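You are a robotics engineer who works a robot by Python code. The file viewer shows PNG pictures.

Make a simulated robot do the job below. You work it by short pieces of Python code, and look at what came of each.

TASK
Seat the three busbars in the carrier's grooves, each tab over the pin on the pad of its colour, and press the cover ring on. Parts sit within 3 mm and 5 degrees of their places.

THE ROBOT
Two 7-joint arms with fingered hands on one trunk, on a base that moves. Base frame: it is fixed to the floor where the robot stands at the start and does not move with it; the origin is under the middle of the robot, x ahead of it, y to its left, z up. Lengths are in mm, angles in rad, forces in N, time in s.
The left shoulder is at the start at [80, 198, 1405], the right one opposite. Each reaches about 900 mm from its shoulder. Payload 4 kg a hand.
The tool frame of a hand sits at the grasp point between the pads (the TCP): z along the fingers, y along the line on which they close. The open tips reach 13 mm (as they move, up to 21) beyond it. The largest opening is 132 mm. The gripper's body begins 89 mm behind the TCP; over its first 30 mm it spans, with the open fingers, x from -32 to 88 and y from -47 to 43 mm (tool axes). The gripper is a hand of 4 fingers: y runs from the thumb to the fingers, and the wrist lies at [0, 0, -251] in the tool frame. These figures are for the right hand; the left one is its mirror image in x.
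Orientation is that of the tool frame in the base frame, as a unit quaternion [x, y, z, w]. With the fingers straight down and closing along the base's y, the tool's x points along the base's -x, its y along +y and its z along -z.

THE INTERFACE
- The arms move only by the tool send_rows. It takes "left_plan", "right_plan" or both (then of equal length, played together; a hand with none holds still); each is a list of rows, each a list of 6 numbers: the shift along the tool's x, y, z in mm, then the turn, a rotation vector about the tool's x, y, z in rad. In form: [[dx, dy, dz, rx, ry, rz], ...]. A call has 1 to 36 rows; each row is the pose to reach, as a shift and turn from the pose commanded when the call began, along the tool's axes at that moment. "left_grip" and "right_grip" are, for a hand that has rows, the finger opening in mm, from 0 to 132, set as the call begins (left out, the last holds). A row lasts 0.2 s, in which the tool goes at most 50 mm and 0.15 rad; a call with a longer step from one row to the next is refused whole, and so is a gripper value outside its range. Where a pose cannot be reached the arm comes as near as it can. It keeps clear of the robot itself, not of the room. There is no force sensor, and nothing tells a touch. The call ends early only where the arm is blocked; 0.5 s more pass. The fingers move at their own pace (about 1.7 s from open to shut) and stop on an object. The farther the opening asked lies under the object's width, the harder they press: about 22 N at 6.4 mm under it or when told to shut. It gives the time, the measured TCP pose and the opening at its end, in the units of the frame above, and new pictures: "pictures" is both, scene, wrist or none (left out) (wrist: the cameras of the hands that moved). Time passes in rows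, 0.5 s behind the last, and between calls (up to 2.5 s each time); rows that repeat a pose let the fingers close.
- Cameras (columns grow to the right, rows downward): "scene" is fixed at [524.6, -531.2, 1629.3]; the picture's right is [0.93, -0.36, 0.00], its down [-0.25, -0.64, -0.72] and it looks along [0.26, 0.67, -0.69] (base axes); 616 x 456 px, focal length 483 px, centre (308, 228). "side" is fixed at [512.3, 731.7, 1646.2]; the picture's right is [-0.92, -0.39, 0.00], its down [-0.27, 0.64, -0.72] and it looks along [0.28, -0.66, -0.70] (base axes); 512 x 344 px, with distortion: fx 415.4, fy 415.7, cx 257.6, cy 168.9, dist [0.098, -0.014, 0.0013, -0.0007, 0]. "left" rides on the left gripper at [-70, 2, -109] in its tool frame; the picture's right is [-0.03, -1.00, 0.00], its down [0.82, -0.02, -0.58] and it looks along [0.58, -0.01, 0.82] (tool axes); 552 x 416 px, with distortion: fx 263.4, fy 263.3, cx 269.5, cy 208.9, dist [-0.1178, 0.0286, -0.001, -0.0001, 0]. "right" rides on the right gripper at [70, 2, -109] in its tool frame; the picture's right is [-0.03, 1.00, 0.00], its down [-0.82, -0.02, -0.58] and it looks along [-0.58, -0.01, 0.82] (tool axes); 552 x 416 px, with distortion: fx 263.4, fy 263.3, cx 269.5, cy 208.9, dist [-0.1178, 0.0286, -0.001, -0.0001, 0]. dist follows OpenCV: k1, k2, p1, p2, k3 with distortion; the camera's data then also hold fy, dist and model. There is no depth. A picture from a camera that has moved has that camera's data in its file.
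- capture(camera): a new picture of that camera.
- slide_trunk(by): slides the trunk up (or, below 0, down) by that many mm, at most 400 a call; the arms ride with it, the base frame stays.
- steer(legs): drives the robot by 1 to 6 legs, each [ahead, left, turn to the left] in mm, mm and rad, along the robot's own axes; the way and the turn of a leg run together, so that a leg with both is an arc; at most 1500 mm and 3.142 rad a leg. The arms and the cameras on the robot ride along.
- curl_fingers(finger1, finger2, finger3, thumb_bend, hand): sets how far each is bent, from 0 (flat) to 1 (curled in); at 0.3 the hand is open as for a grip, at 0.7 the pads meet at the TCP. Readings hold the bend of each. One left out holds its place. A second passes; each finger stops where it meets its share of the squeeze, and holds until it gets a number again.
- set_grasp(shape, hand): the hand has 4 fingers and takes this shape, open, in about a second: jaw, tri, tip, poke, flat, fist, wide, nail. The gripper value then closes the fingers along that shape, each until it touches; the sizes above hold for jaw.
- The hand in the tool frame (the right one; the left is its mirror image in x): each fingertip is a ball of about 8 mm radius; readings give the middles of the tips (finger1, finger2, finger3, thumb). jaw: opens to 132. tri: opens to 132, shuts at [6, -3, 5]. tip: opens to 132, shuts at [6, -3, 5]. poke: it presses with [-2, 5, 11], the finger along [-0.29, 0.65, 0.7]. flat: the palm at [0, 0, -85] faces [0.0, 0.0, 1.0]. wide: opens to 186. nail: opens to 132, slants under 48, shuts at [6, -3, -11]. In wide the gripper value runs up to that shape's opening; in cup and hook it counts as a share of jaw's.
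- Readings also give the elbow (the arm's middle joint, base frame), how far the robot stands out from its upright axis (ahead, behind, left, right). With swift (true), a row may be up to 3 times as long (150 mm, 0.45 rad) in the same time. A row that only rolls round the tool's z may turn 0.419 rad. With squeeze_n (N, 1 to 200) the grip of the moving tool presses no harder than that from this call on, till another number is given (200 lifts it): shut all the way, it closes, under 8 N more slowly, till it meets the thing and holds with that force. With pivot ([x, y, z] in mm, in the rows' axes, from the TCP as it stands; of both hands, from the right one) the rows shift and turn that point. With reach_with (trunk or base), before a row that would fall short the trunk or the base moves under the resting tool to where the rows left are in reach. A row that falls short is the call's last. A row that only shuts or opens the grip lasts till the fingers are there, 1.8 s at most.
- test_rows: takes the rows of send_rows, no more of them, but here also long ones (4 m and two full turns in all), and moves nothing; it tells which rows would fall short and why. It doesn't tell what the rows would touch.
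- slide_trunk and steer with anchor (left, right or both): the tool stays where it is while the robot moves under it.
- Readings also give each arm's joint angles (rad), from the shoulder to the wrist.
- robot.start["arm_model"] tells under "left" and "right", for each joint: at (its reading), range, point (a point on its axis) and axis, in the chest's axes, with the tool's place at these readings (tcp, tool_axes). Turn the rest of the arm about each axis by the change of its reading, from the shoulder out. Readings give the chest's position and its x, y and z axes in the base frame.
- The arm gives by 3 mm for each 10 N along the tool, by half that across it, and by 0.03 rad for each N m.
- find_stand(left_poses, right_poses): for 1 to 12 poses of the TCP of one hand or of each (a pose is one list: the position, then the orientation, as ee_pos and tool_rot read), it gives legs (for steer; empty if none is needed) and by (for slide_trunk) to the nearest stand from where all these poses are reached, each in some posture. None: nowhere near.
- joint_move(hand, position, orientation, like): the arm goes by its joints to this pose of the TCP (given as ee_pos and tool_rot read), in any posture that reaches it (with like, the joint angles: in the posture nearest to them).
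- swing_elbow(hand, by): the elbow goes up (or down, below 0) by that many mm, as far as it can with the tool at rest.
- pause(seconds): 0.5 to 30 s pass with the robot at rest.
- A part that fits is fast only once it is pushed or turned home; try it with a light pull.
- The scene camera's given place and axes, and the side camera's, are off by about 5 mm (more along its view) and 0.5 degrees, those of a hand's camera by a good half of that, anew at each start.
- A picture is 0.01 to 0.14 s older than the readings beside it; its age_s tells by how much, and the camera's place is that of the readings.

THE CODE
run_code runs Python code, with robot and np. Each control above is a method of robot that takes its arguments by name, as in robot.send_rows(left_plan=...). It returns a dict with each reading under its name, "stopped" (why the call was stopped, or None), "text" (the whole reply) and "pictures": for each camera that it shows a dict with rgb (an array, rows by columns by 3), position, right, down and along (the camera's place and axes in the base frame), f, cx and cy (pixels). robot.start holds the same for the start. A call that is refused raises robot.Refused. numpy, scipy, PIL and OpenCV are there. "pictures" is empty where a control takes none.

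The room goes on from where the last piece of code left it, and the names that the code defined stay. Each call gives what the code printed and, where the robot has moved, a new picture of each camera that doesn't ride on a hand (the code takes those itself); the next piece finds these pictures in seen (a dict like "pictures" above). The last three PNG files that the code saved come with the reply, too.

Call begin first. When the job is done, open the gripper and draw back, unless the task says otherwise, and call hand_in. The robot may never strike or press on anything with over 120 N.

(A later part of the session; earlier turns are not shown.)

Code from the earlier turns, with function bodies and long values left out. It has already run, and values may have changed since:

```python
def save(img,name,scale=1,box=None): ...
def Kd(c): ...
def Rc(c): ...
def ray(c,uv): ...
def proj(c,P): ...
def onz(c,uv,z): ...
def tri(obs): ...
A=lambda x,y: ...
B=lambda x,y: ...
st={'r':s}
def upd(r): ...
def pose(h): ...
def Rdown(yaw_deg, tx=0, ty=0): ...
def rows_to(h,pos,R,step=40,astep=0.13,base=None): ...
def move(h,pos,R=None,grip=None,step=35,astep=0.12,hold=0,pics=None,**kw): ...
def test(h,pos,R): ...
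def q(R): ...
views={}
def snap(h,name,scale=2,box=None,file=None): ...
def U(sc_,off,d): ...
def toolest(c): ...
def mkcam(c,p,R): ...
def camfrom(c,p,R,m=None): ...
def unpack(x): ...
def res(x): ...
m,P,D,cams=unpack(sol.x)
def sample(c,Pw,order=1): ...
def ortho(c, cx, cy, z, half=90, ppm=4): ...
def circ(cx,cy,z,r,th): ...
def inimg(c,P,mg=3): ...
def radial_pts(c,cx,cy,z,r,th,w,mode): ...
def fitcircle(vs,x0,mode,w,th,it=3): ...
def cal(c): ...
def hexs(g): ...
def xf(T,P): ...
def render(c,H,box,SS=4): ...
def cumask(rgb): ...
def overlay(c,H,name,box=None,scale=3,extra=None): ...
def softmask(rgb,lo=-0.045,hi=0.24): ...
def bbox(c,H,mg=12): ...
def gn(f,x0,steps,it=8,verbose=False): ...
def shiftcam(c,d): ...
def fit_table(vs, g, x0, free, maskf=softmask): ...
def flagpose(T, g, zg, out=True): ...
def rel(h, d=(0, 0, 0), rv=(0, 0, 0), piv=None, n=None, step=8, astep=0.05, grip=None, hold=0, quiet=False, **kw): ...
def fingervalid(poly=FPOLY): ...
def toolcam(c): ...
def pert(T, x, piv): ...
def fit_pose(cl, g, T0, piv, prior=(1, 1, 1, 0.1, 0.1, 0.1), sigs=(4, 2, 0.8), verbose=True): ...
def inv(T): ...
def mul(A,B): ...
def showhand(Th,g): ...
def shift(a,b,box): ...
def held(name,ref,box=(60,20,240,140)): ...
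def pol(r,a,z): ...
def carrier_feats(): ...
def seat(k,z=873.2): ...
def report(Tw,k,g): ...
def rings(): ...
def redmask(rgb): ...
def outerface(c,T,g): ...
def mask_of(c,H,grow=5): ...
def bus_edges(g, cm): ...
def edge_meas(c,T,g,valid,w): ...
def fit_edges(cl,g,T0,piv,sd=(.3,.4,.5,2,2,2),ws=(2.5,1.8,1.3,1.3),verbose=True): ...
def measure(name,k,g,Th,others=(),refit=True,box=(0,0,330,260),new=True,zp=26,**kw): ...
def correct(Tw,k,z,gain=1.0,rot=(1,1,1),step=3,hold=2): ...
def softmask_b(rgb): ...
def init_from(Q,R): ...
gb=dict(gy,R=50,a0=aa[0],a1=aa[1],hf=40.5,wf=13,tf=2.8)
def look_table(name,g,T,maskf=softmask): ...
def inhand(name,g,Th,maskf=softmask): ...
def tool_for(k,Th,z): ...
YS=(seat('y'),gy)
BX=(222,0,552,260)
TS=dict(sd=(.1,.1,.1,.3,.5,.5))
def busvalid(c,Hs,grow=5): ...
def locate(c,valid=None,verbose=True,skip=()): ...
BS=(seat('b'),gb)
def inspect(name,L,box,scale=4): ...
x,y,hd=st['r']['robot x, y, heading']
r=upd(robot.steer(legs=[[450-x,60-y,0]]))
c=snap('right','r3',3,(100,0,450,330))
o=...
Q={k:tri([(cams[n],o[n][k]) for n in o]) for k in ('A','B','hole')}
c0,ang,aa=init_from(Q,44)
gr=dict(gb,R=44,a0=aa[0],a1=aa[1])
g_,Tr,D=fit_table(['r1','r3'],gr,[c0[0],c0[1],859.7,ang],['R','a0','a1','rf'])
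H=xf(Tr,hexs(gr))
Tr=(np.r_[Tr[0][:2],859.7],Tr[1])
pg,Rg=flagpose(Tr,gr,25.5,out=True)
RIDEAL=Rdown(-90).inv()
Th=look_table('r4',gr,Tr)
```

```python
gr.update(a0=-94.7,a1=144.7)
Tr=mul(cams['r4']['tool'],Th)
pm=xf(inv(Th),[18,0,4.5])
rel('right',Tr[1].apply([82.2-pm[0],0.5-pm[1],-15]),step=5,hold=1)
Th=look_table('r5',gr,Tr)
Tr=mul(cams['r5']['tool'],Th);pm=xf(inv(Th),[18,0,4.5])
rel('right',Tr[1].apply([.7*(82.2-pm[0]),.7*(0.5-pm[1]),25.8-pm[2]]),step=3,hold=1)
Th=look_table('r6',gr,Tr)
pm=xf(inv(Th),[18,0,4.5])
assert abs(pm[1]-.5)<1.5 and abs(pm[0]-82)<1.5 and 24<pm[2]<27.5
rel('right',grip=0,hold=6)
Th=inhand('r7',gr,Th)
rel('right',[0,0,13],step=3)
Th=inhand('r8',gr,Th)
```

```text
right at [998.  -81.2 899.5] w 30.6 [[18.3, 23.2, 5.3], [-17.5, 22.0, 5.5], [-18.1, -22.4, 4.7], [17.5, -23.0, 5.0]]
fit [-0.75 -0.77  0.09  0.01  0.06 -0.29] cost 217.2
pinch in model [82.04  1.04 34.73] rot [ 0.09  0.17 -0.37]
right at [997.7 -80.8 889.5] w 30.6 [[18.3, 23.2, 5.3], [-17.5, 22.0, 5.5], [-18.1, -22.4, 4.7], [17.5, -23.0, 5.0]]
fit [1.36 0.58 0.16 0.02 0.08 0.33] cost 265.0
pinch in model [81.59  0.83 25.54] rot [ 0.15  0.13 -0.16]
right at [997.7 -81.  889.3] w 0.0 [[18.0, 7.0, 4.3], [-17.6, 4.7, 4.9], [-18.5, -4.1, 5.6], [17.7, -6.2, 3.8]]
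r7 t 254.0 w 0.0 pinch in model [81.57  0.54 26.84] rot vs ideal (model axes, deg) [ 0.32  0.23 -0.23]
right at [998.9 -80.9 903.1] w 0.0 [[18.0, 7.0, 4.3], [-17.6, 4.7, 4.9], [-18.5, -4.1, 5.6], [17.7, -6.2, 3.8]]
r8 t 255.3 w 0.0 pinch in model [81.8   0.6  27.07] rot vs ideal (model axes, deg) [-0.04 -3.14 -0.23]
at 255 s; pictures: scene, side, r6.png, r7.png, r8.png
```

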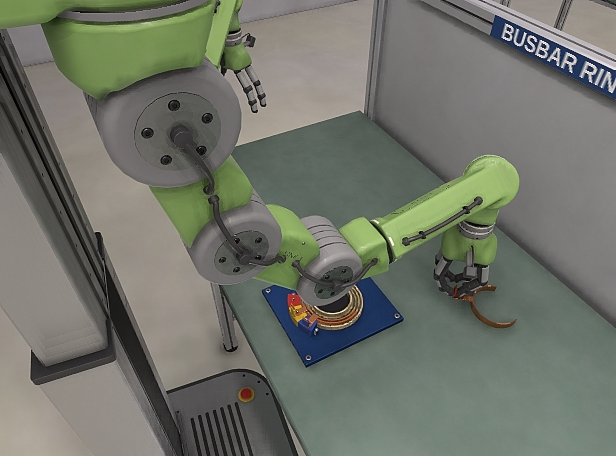

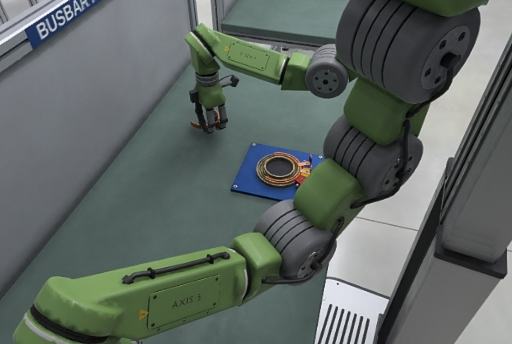

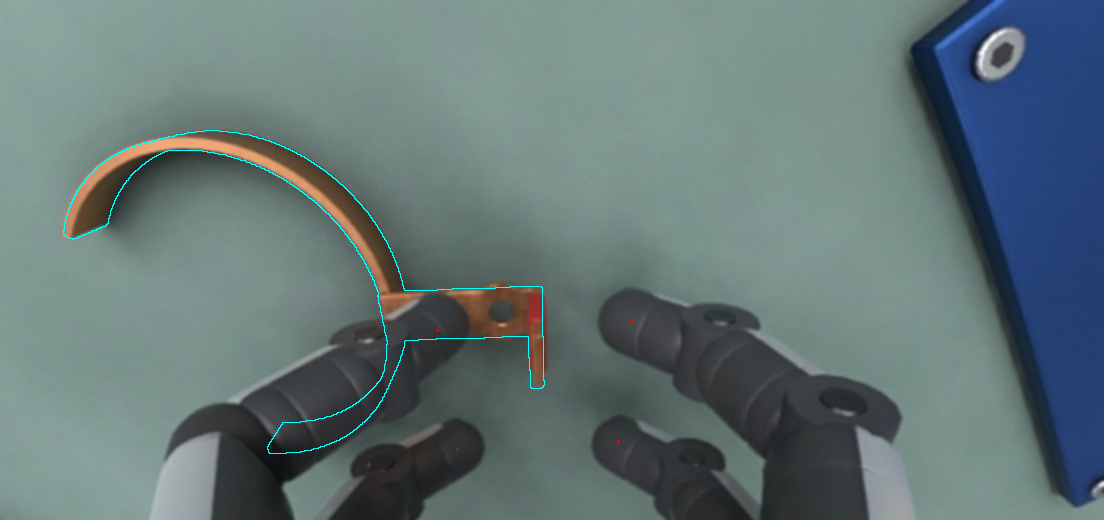

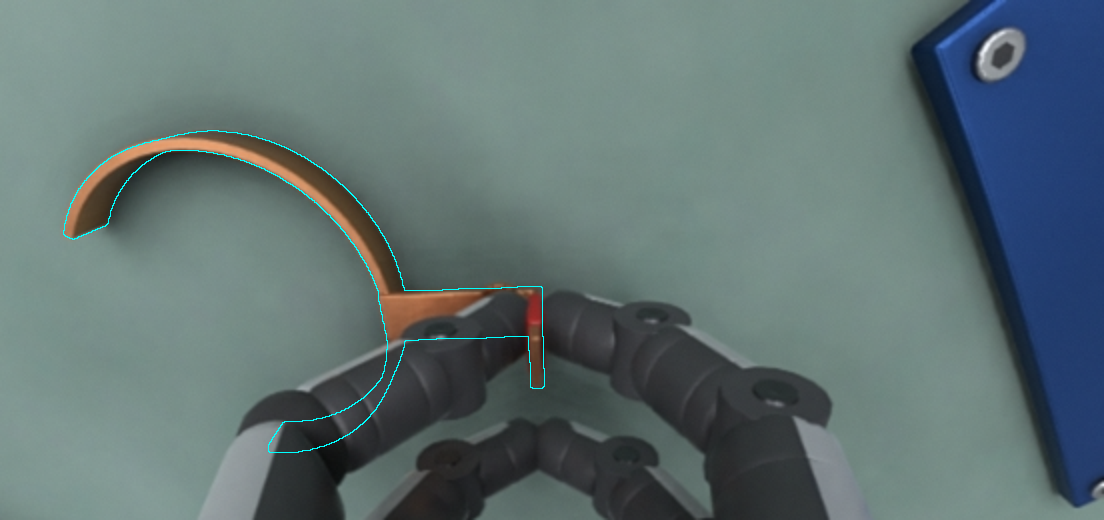

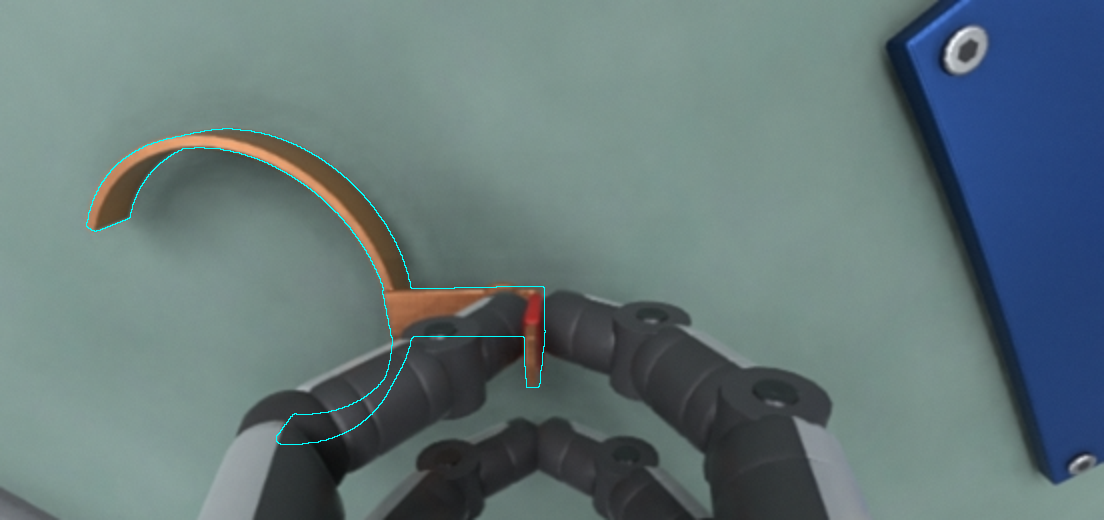

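```python
rel('right',[0,0,10],n=1,quiet=True)
rel('right',[0,0,-10],n=1,quiet=True)
rel('right',[0,40,0],n=2,quiet=True)
upd(robot.pause(seconds=5))
rel('right',[0,0,10],n=1,quiet=True)
Th=inhand('r9',gr,Th)
pm=xf(inv(Th),[17.5,0,3.5]);assert pm[2]<28.5 and abs(np.degrees((RIDEAL.inv()*Th[1]).as_rotvec())[1])<4.5
pt,Rt=tool_for('r',Th,912);print(pt)
move('right',[965,-20,917],Rt,step=10,astep=0.06)
rel('right',[0,0,pt[2]-pose('right')[0][2]],step=4)
Th=inhand('r10',gr,Th)
assert abs(xf(inv(Th),[17.5,0,3.5])[2]-27)<1.5
p=pose('right')[0]
r=upd(robot.steer(legs=[[pt[0]+10-p[0],pt[1]+3-p[1],0]]));print(r['robot x, y, heading'],pose('right')[0])
BX=(0,0,330,260)
Th,Tw=measure('r11','r',gr,Th,others=[YS,BS],box=BX,**TS)
```

```text
r9 t 263.3 w 0.0 pinch in model [81.77  0.67 27.25] rot vs ideal (model axes, deg) [-0.06 -3.73 -0.24]
[694.89  26.18 942.72]
right at [966.3 -21.  918.4] err [ 1.3 -1.   1.4] rot err deg [ 0.01 -0.06 -0.29] w 0.0
right at [964.9 -20.9 940.9] w 0.0 [[18.0, 7.0, 4.3], [-17.6, 4.7, 4.9], [-18.5, -4.1, 5.6], [17.7, -6.2, 3.8]]
r10 t 266.4 w 0.0 pinch in model [81.69  0.7  27.43] rot vs ideal (model axes, deg) [-0.18 -3.37 -0.28]
[191.4, 107.1, -0.0] [701.9  31.6 943. ]
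locate: shift [ 0.38 -0.19 -0.16] turn [ 0.02 -0.04 -0.04] n 187 med px 0.22
edge fit [ 0.04  0.1   0.01  0.01 -0.07  0.08] n [199] med 0.13
pinch in model [81.66  0.61 27.42] rot vs ideal (model axes, deg) [-0.17 -3.44 -0.2 ]
centre off (tab axes) [-5.6  -7.28 39.3 ] turn deg [-0.07  0.55  0.11]
  hole [-5.5 -7.1 38.6]  radial err / bottom z: {'root': (-4.9, 912.1), -119: (9.1, 912.8), -60: (4.2, 912.3), 60: (-9.1, 912.2), 119: (-2.8, 912.7)}
at 269 s; pictures: scene, side, r9.png, r10.png, r11.png
```

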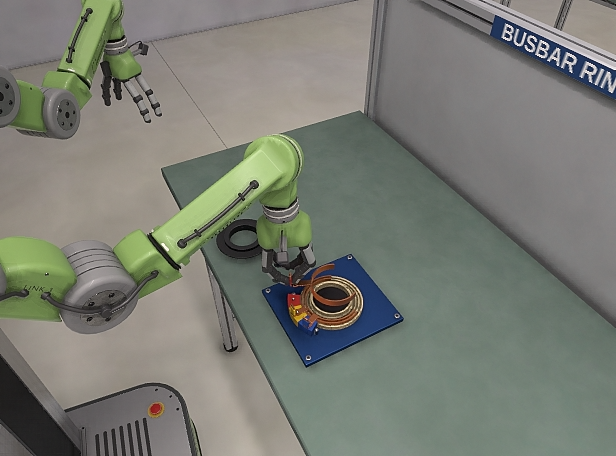

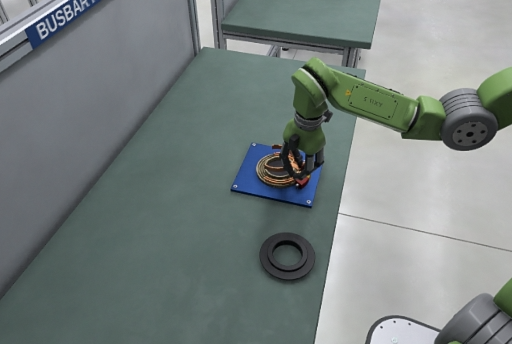

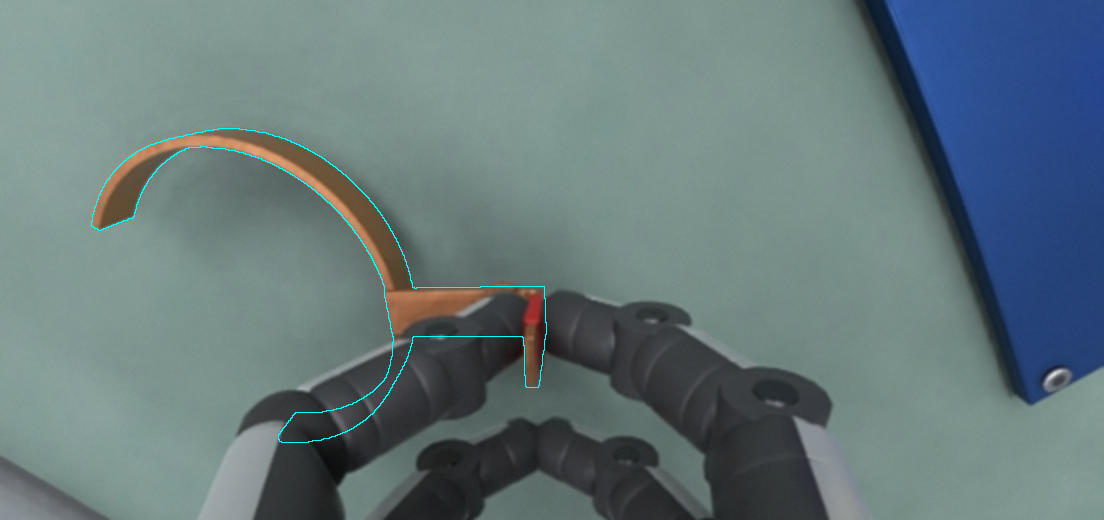

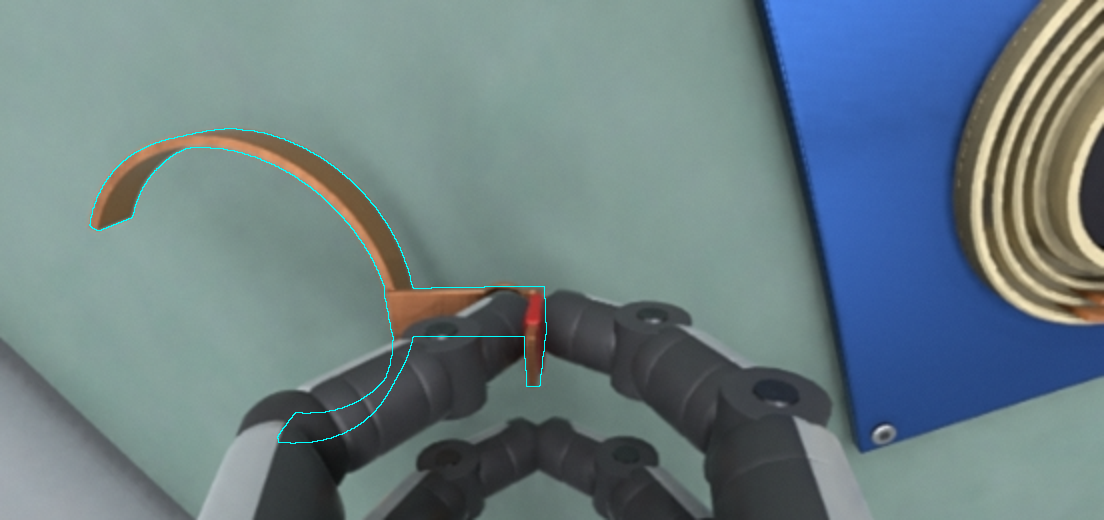

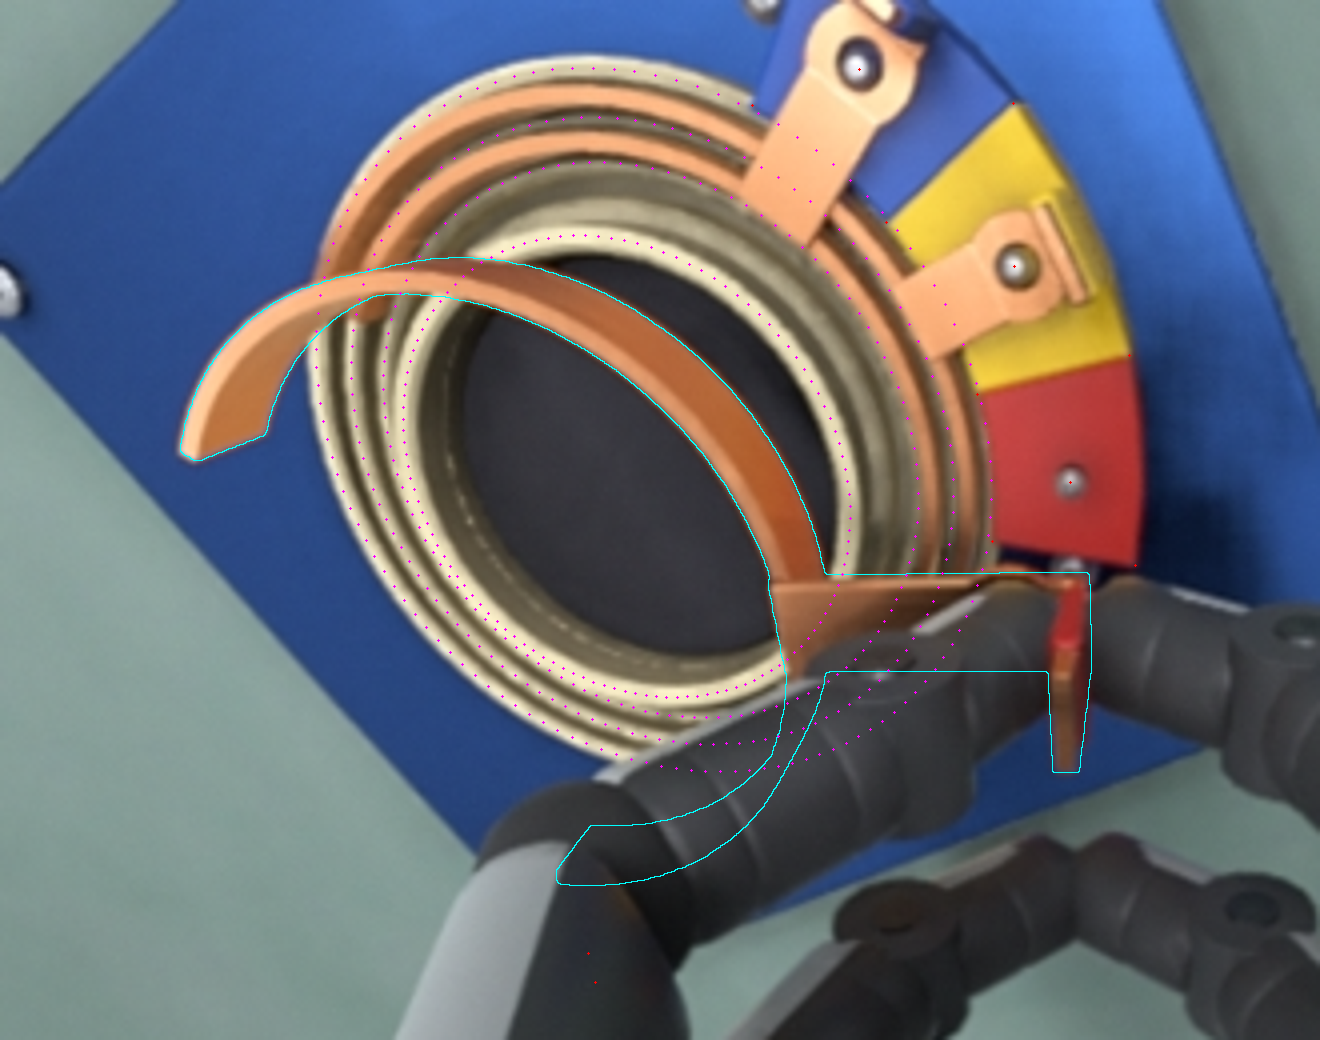

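```python
OT=[YS,BS]
correct(Tw,'r',898)
Th,Tw=measure('r12','r',gr,Th,others=OT,box=BX,**TS)
correct(Tw,'r',890,gain=0.7)
Th,Tw=measure('r13','r',gr,Th,others=OT,box=BX,refit=False)
assert np.linalg.norm(mul(inv(seat('r')),Tw)[0][:2])<1.5
correct(Tw,'r',883,gain=0.7,step=2)
Th,Tw=measure('r14','r',gr,Th,others=OT,box=BX,refit=False)
for i in range(4):
    E=mul(inv(seat('r')),Tw)
    if np.linalg.norm(E[0][:2])<0.35: break
    correct(Tw,'r',882.3,gain=0.6,rot=(0,0,1))
    Th,Tw=measure('r15','r',gr,Th,others=OT,box=BX,refit=False)
```

```text
locate: shift [-0.21  0.36 -0.14] turn [ 0.02  0.08 -0.03] n 128 med px 0.24
edge fit [ 0.03  0.03  0.   -0.    0.06  0.03] n [199] med 0.13
pinch in model [81.63  0.58 27.42] rot vs ideal (model axes, deg) [-0.17 -3.38 -0.18]
centre off (tab axes) [-1.22  0.09 23.1 ] turn deg [-0.1  -0.16  0.11]
  hole [-1.3  0.2 23.3]  radial err / bottom z: {'root': (-1.2, 896.4), -119: (0.5, 896.3), -60: (-0.7, 896.4), 60: (-0.5, 896.3), 119: (0.7, 896.2)}
locate: shift [-0.32  0.09  0.52] turn [ 0.01  0.08 -0.08] n 126 med px 0.22
centre off (tab axes) [-0.61 -0.69 17.12] turn deg [-0.04 -0.1   0.1 ]
  hole [-0.6 -0.6 17.3]  radial err / bottom z: {'root': (-0.6, 890.4), -119: (0.9, 890.3), -60: (0.3, 890.4), 60: (-0.9, 890.3), 119: (-0.3, 890.3)}
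locate: shift [-0.45 -0.03  0.83] turn [-0.01  0.07 -0.06] n 113 med px 0.25
centre off (tab axes) [-0.48 -0.41  9.35] turn deg [-0.06 -0.07  0.18]
  hole [-0.5 -0.2  9.4]  radial err / bottom z: {'root': (-0.5, 882.6), -119: (0.6, 882.6), -60: (0.1, 882.6), 60: (-0.6, 882.5), 119: (-0.1, 882.5)}
locate: shift [ 0.01 -0.09 -0.26] turn [ 0.05  0.1  -0.05] n 122 med px 0.25
centre off (tab axes) [ 0.04  1.43 10.44] turn deg [ 0.1   0.31 -0.47]
  hole [ 0.1  0.8 10. ]  radial err / bottom z: {'root': (0.1, 883.4), -119: (-1.3, 883.7), -60: (-1.2, 883.5), 60: (1.3, 883.6), 119: (1.2, 883.8)}
locate: shift [-0.12 -0.21 -0.11] turn [ 0.02  0.08 -0.02] n 113 med px 0.24
centre off (tab axes) [-0.13 -0.52  8.25] turn deg [0.12 0.1  0.12]
  hole [-0.1 -0.4  8.1]  radial err / bottom z: {'root': (-0.1, 881.4), -119: (0.5, 881.4), -60: (0.4, 881.3), 60: (-0.5, 881.5), 119: (-0.4, 881.6)}
locate: shift [-1.06  0.85 -0.09] turn [ 0.05  0.09 -0.01] n 120 med px 0.23
centre off (tab axes) [-0.02  0.45  9.44] turn deg [ 0.13  0.17 -0.02]
  hole [0.  0.4 9.2]  radial err / bottom z: {'root': (-0.0, 882.5), -119: (-0.4, 882.6), -60: (-0.4, 882.5), 60: (0.4, 882.7), 119: (0.4, 882.8)}
locate: shift [-1.1   0.83 -0.05] turn [ 0.04  0.09 -0.01] n 119 med px 0.22
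centre off (tab axes) [0.03 0.44 9.49] turn deg [ 0.13  0.17 -0.02]
  hole [0.1 0.4 9.3]  radial err / bottom z: {'root': (0.0, 882.6), -119: (-0.4, 882.7), -60: (-0.4, 882.5), 60: (0.4, 882.7), 119: (0.4, 882.8)}
at 276 s; pictures: scene, side, r13.png, r14.png, r15.png
```

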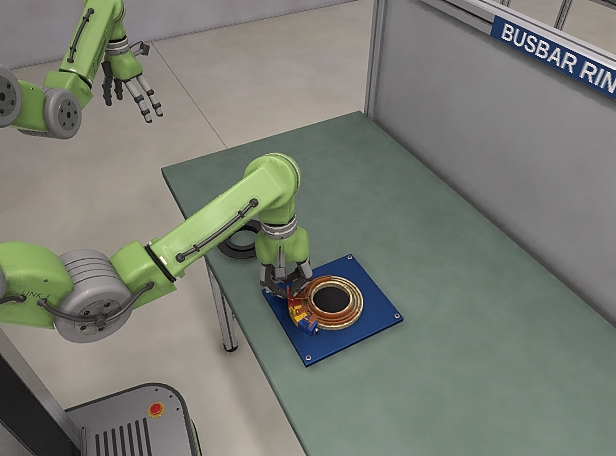

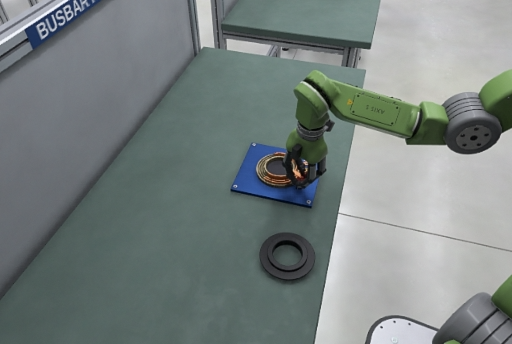

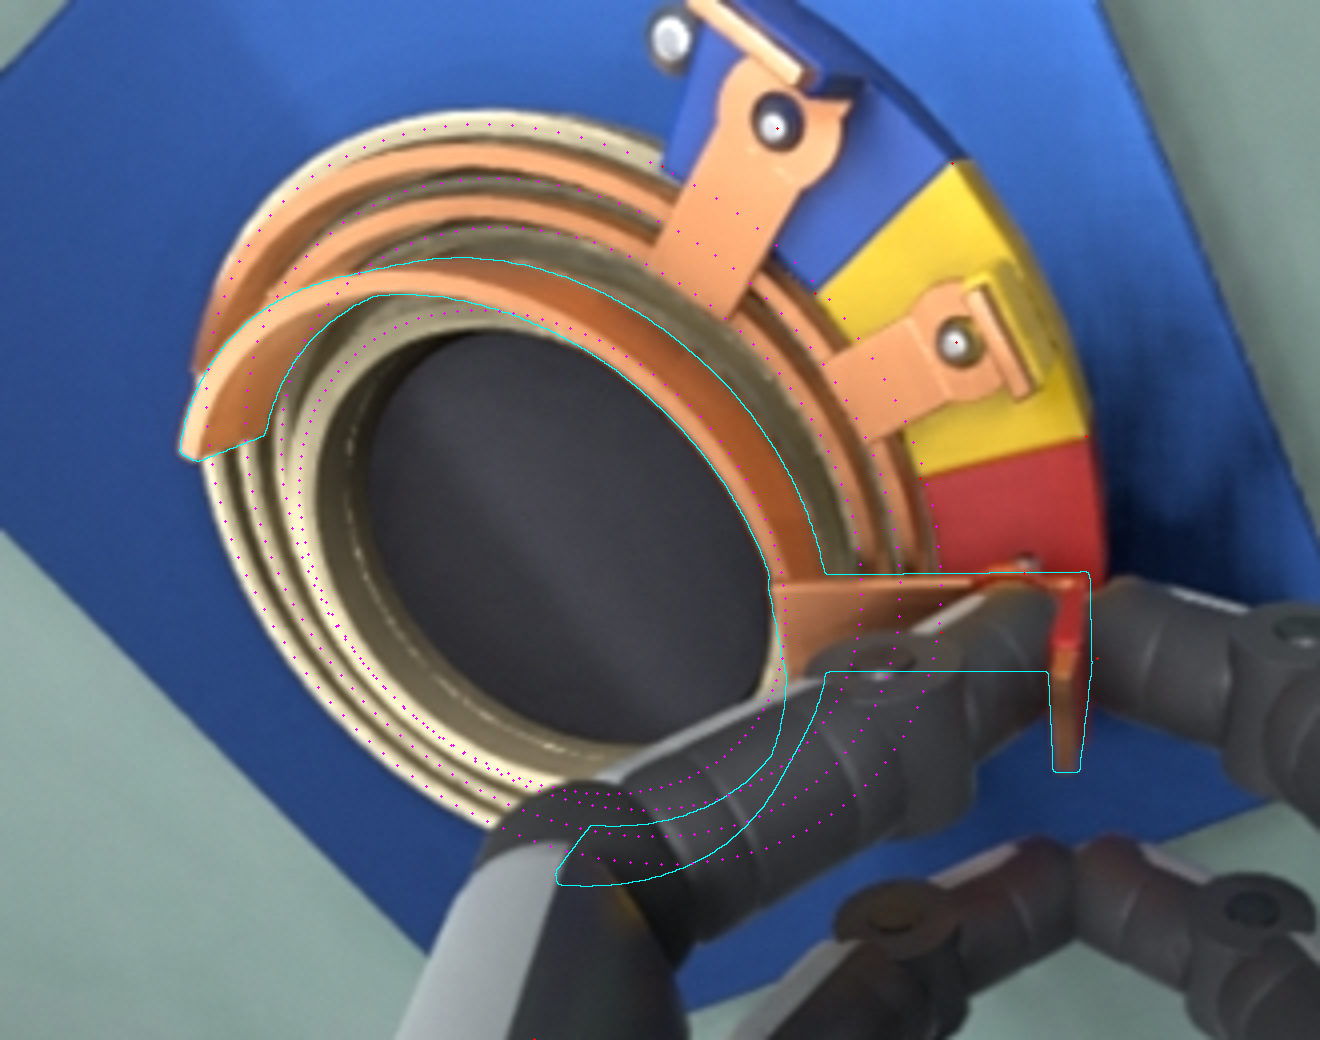

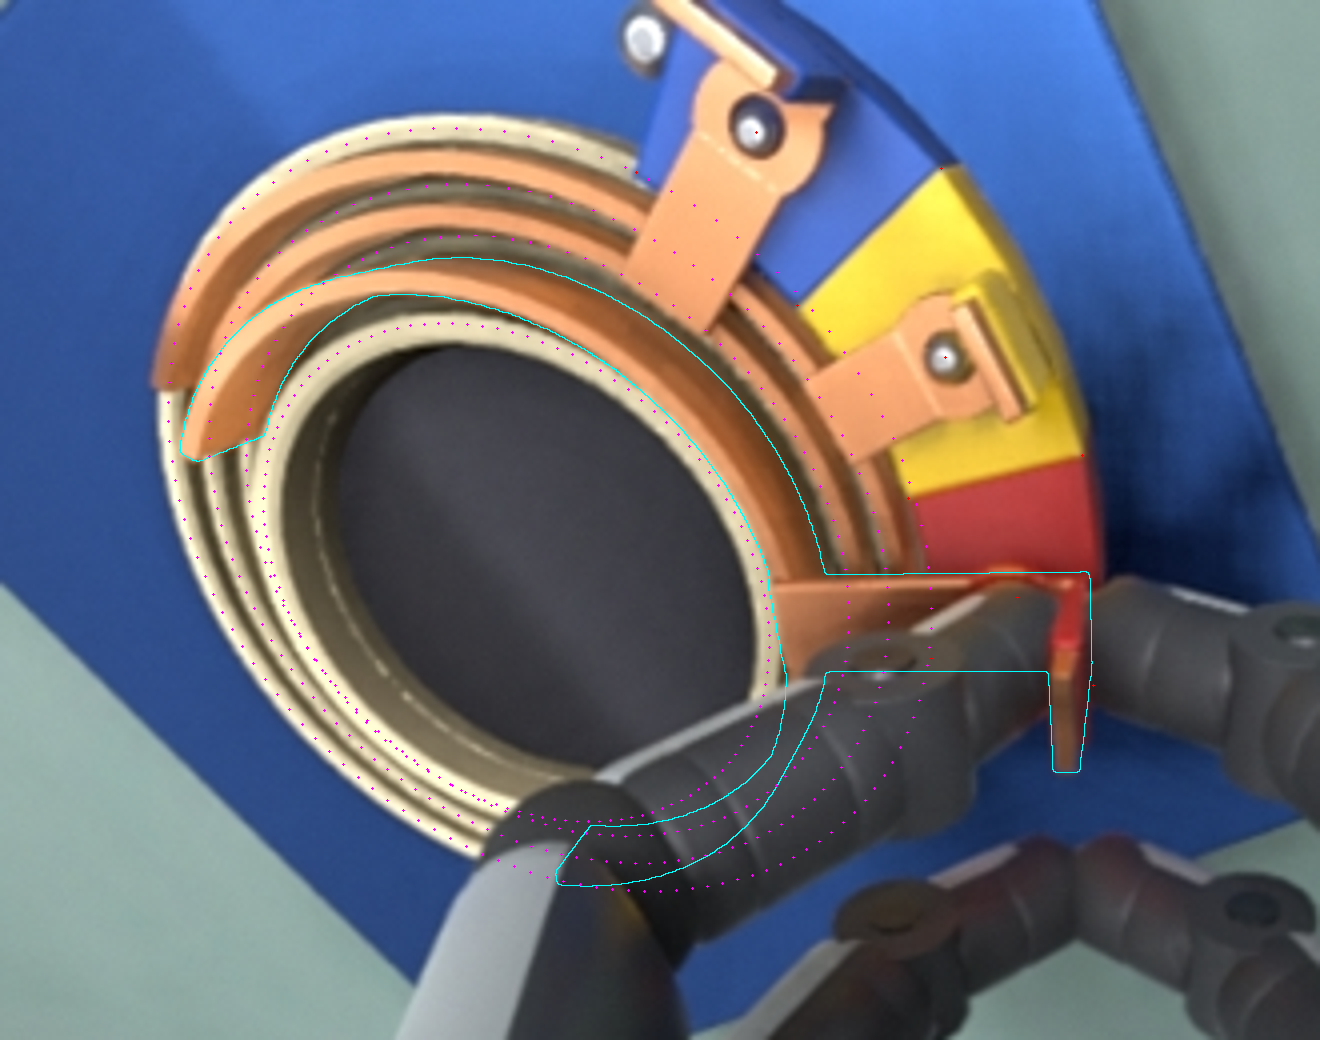

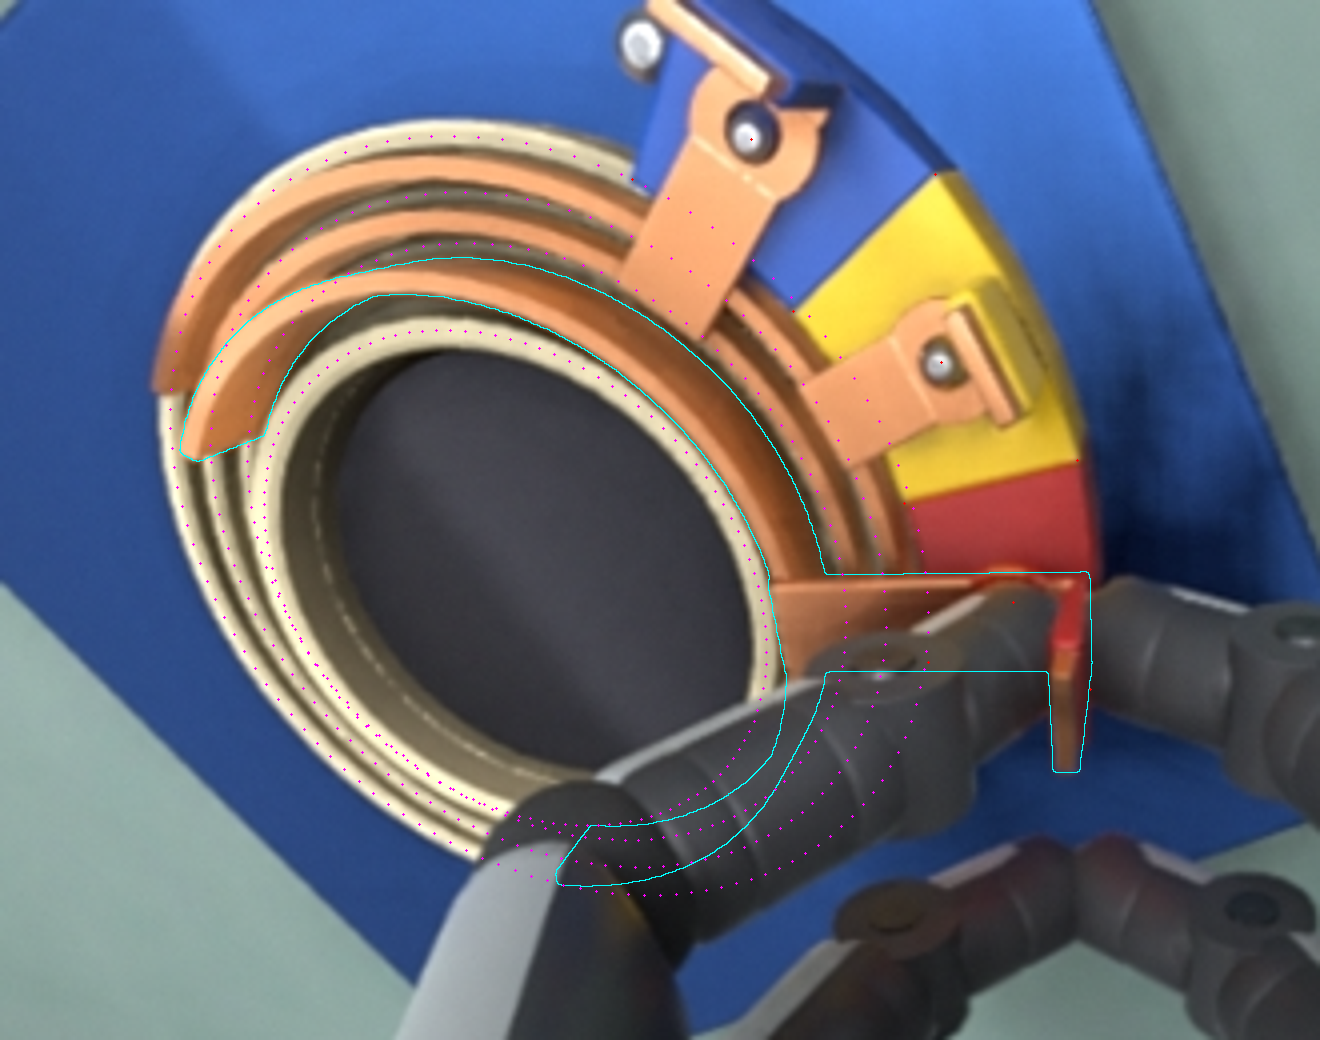

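```python
rel('right',[0,0,-2],step=1,hold=1)
Th,Tw=measure('r16','r',gr,Th,others=OT,box=BX,refit=False)
if np.linalg.norm(mul(inv(seat('r')),Tw)[0][:2])<0.7:
    rel('right',[0,0,-3],step=1,hold=1)
    Th,Tw=measure('r17','r',gr,Th,others=OT,box=BX,refit=False)
```

```text
right at [695.   25.4 911. ] w 0.0 [[18.0, 8.4, 4.6], [-17.6, 4.7, 4.9], [-18.5, -4.1, 5.6], [17.7, -6.2, 3.8]]
locate: shift [-0.39  0.57  0.49] turn [0.02 0.07 0.  ] n 117 med px 0.23
centre off (tab axes) [-0.16  0.07  6.91] turn deg [ 0.05  0.1  -0.  ]
  hole [-0.1  0.1  6.8]  radial err / bottom z: {'root': (-0.2, 880.0), -119: (0.0, 880.1), -60: (-0.1, 880.0), 60: (-0.0, 880.1), 119: (0.1, 880.2)}
right at [694.   26.8 907.1] w 0.0 [[18.0, 8.4, 4.6], [-17.6, 4.7, 4.9], [-18.5, -4.1, 5.6], [17.7, -6.2, 3.8]]
locate: shift [0.51 0.65 0.61] turn [ 0.01  0.08 -0.05] n 118 med px 0.24
centre off (tab axes) [ 0.12 -0.74  4.54] turn deg [0.15 0.12 0.19]
  hole [ 0.1 -0.5  4.4]  radial err / bottom z: {'root': (0.1, 877.7), -119: (0.6, 877.7), -60: (0.7, 877.6), 60: (-0.6, 877.8), 119: (-0.7, 877.9)}
at 277 s; pictures: scene, side, r16.png, r17.png
```

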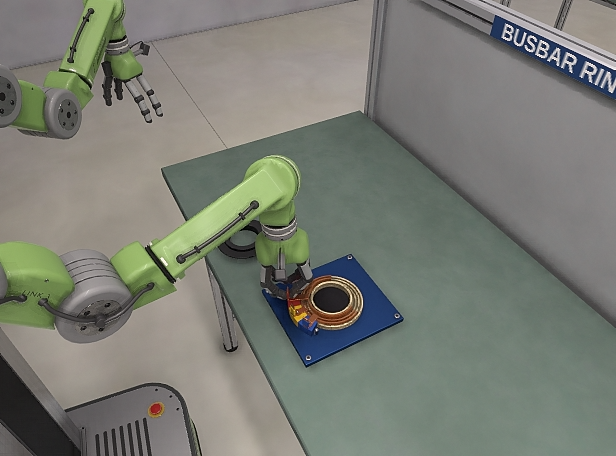

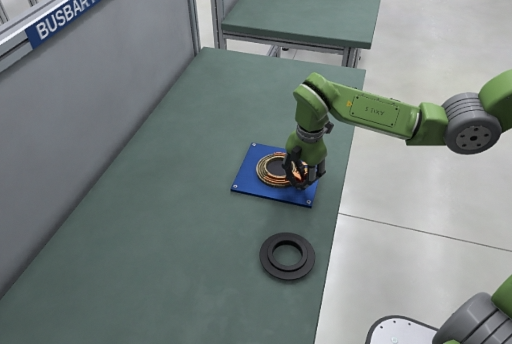

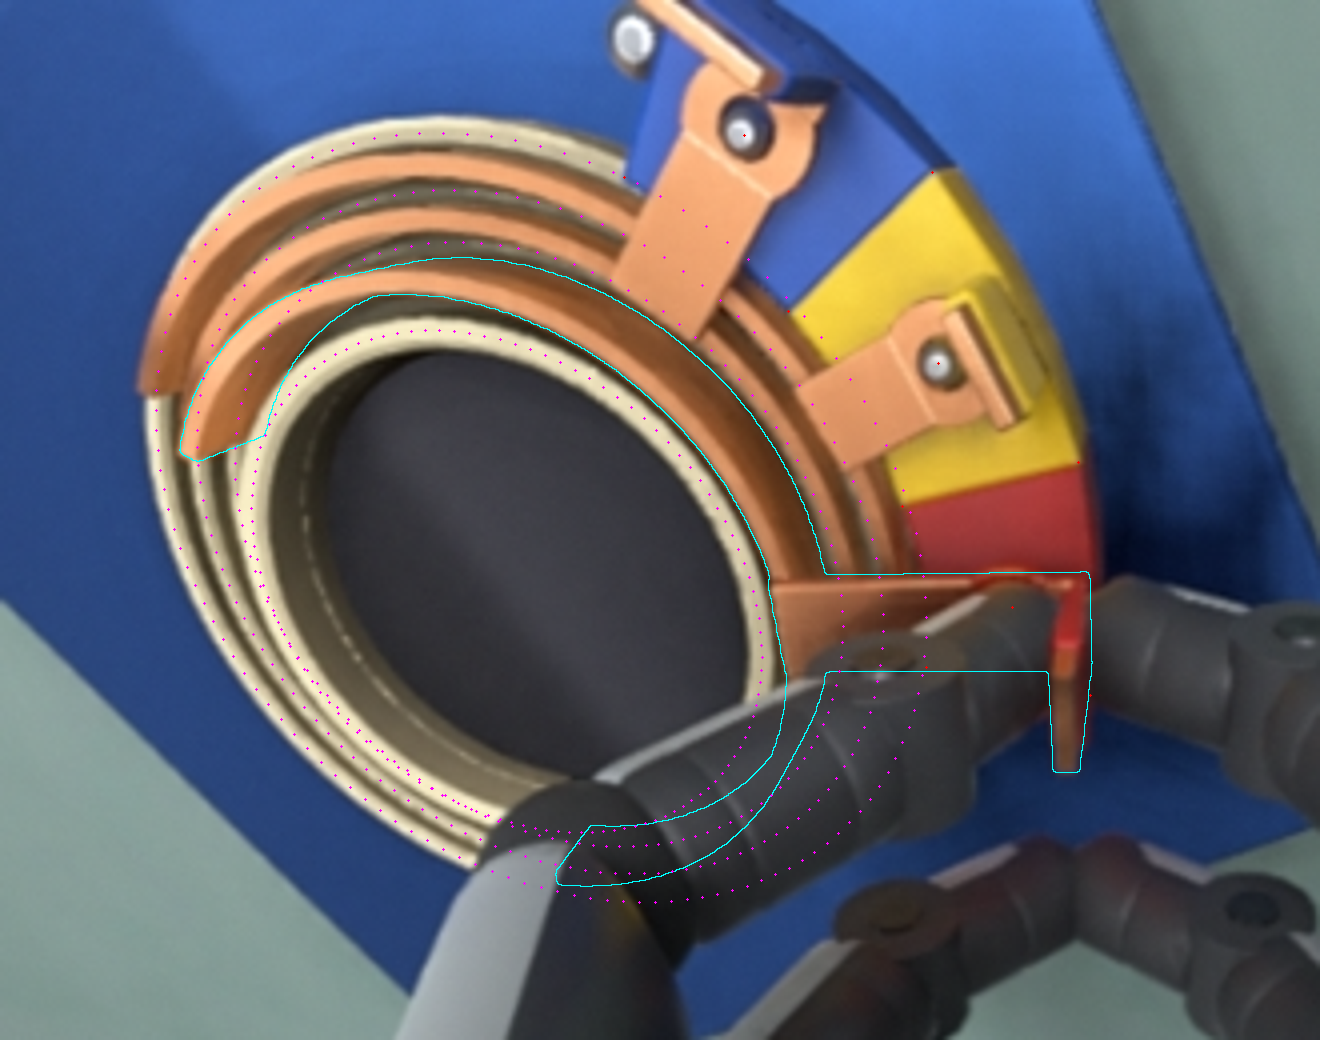

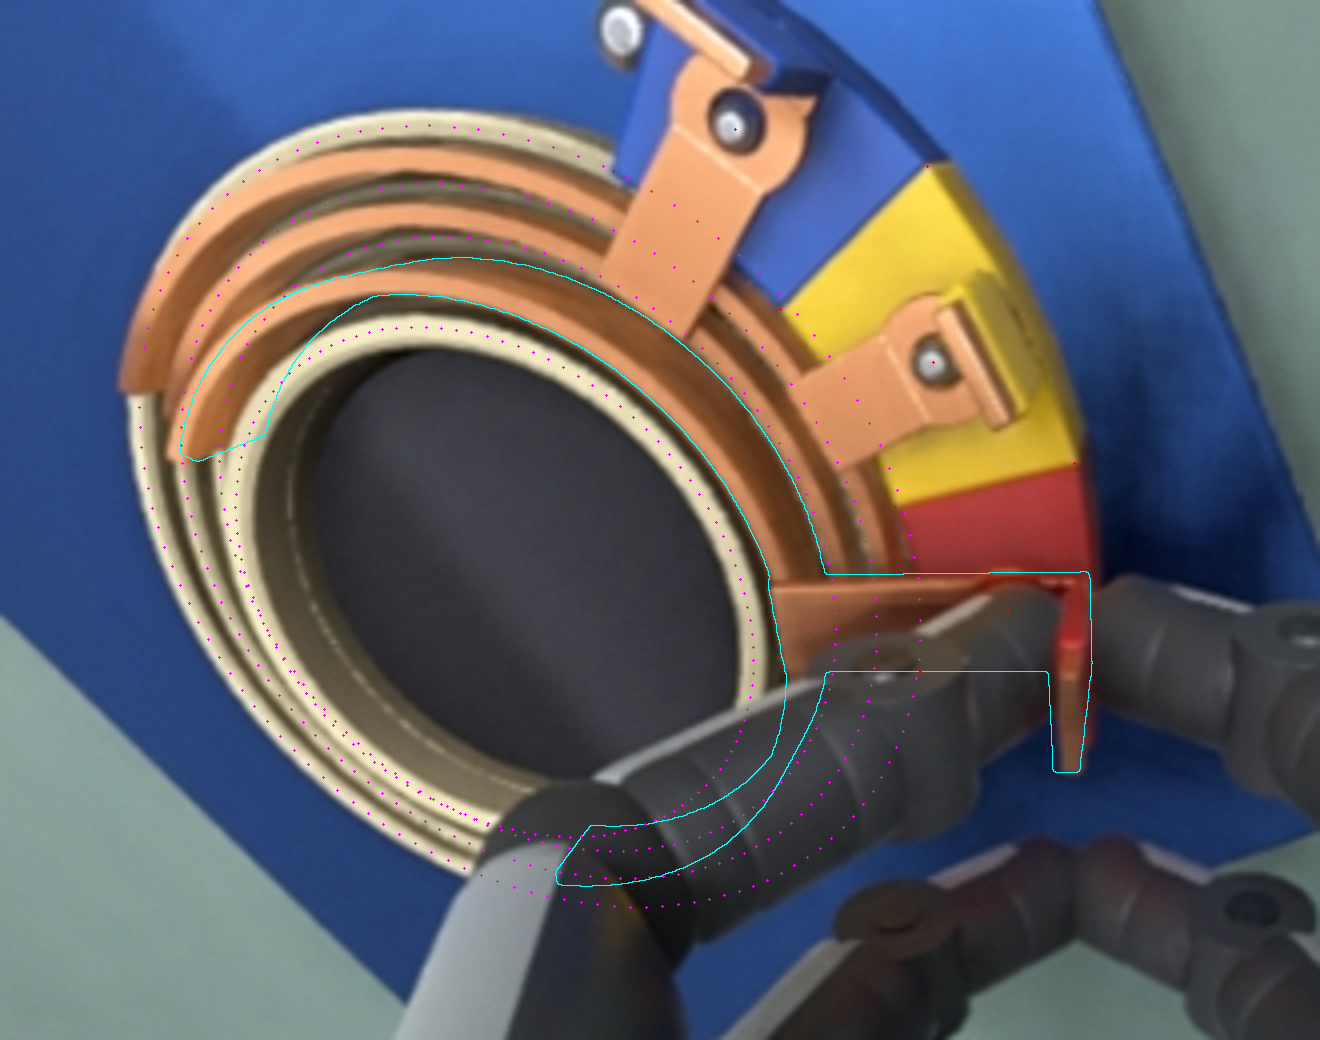

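```python
rel('right',seat('r')[1].apply([0,0.3,-2.8]),step=1,hold=1)
Th,Tw=measure('r18','r',gr,Th,others=OT,box=BX,refit=False)
```

```text
right at [695.8  25.4 905.8] w 0.0 [[18.0, 8.4, 4.6], [-17.6, 4.7, 4.9], [-18.5, -4.1, 5.6], [17.7, -6.2, 3.8]]
locate: shift [-0.57 -0.44  0.07] turn [ 0.02  0.04 -0.07] n 131 med px 0.21
centre off (tab axes) [-0.01 -0.11  1.9 ] turn deg [0.11 0.16 0.11]
  hole [0.  0.  1.7]  radial err / bottom z: {'root': (-0.0, 875.0), -119: (0.1, 875.1), -60: (0.1, 875.0), 60: (-0.1, 875.1), 119: (-0.1, 875.2)}
at 278 s; pictures: scene, side, r18.png
```

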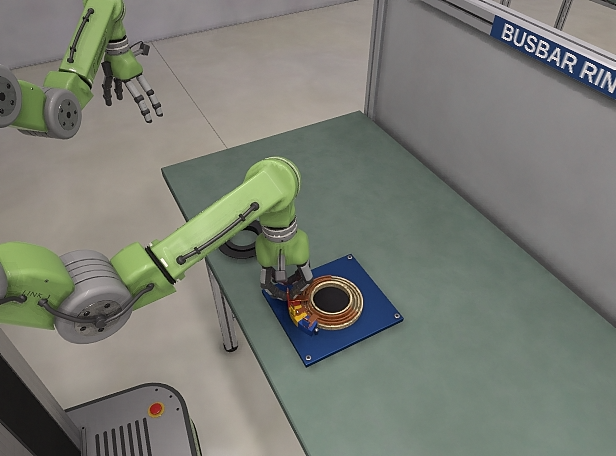

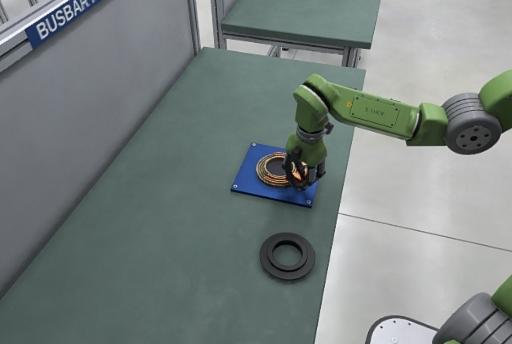

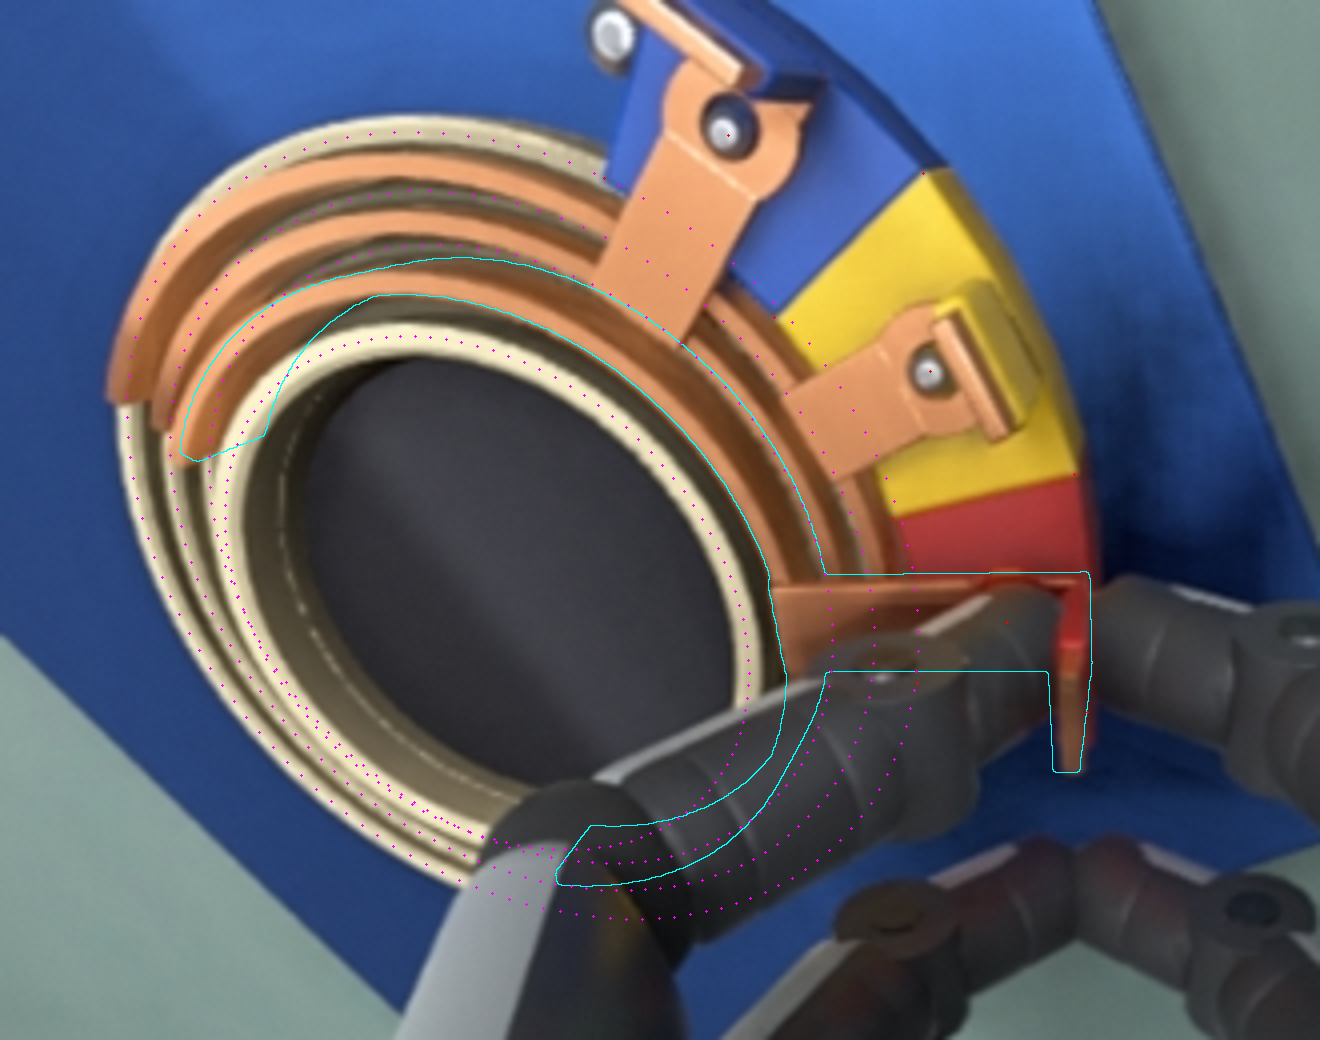

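```python
rel('right',grip=22,hold=4)
rel('right',[0,0,32],step=5)
move('right',[740,-5,945],Rdown(80),grip=132,hold=5)
RS=(seat('r'),gr);ALL=[YS,BS,RS]
inspect('r19',ALL,(130,20,400,240));
move('right',[735,-15,965],Rdown(0))
move('right',[700,-20,938],Rdown(0,0,-38))
inspect('r20',ALL,(160,40,380,220),5);save(views['r20']['rgb'],'r20b.png',5,(160,40,380,220))
move('right',[720,-20,970],Rdown(0))
```

```text
right at [695.8  25.3 906. ] w 22.3 [[17.8, 19.1, 4.7], [-18.5, 18.9, 4.8], [-17.8, -19.0, 5.3], [18.1, -19.0, 4.6]]
right at [695.9  25.6 937.2] w 22.3 [[17.8, 19.1, 4.7], [-18.5, 18.9, 4.8], [-17.8, -19.0, 5.3], [18.1, -19.0, 4.6]]
right at [738.9  -5.  946. ] err [-1.1  0.   1. ] rot err deg [-0.07  0.09 -0.14] w 132.1
locate: shift [-0.32  0.4  -0.18] turn [ 0.05 -0.   -0.04] n 241 med px 0.15
right at [735.5 -14.7 964.9] err [ 0.5  0.3 -0.1] rot err deg [-0.11  0.11 -0.34] w 132.1
right at [700.5 -21.5 935.7] err [ 0.5 -1.5 -2.3] rot err deg [0.43 0.19 0.51] w 132.1
locate: shift [-0.23  0.39 -0.01] turn [-0.06 -0.05 -0.05] n 123 med px 0.15
right at [718.4 -20.  970.6] err [-1.6  0.   0.6] rot err deg [-0.23  0.   -0.23] w 132.1
at 290 s; pictures: scene, side, r19.png, r20.png, r20b.png
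```

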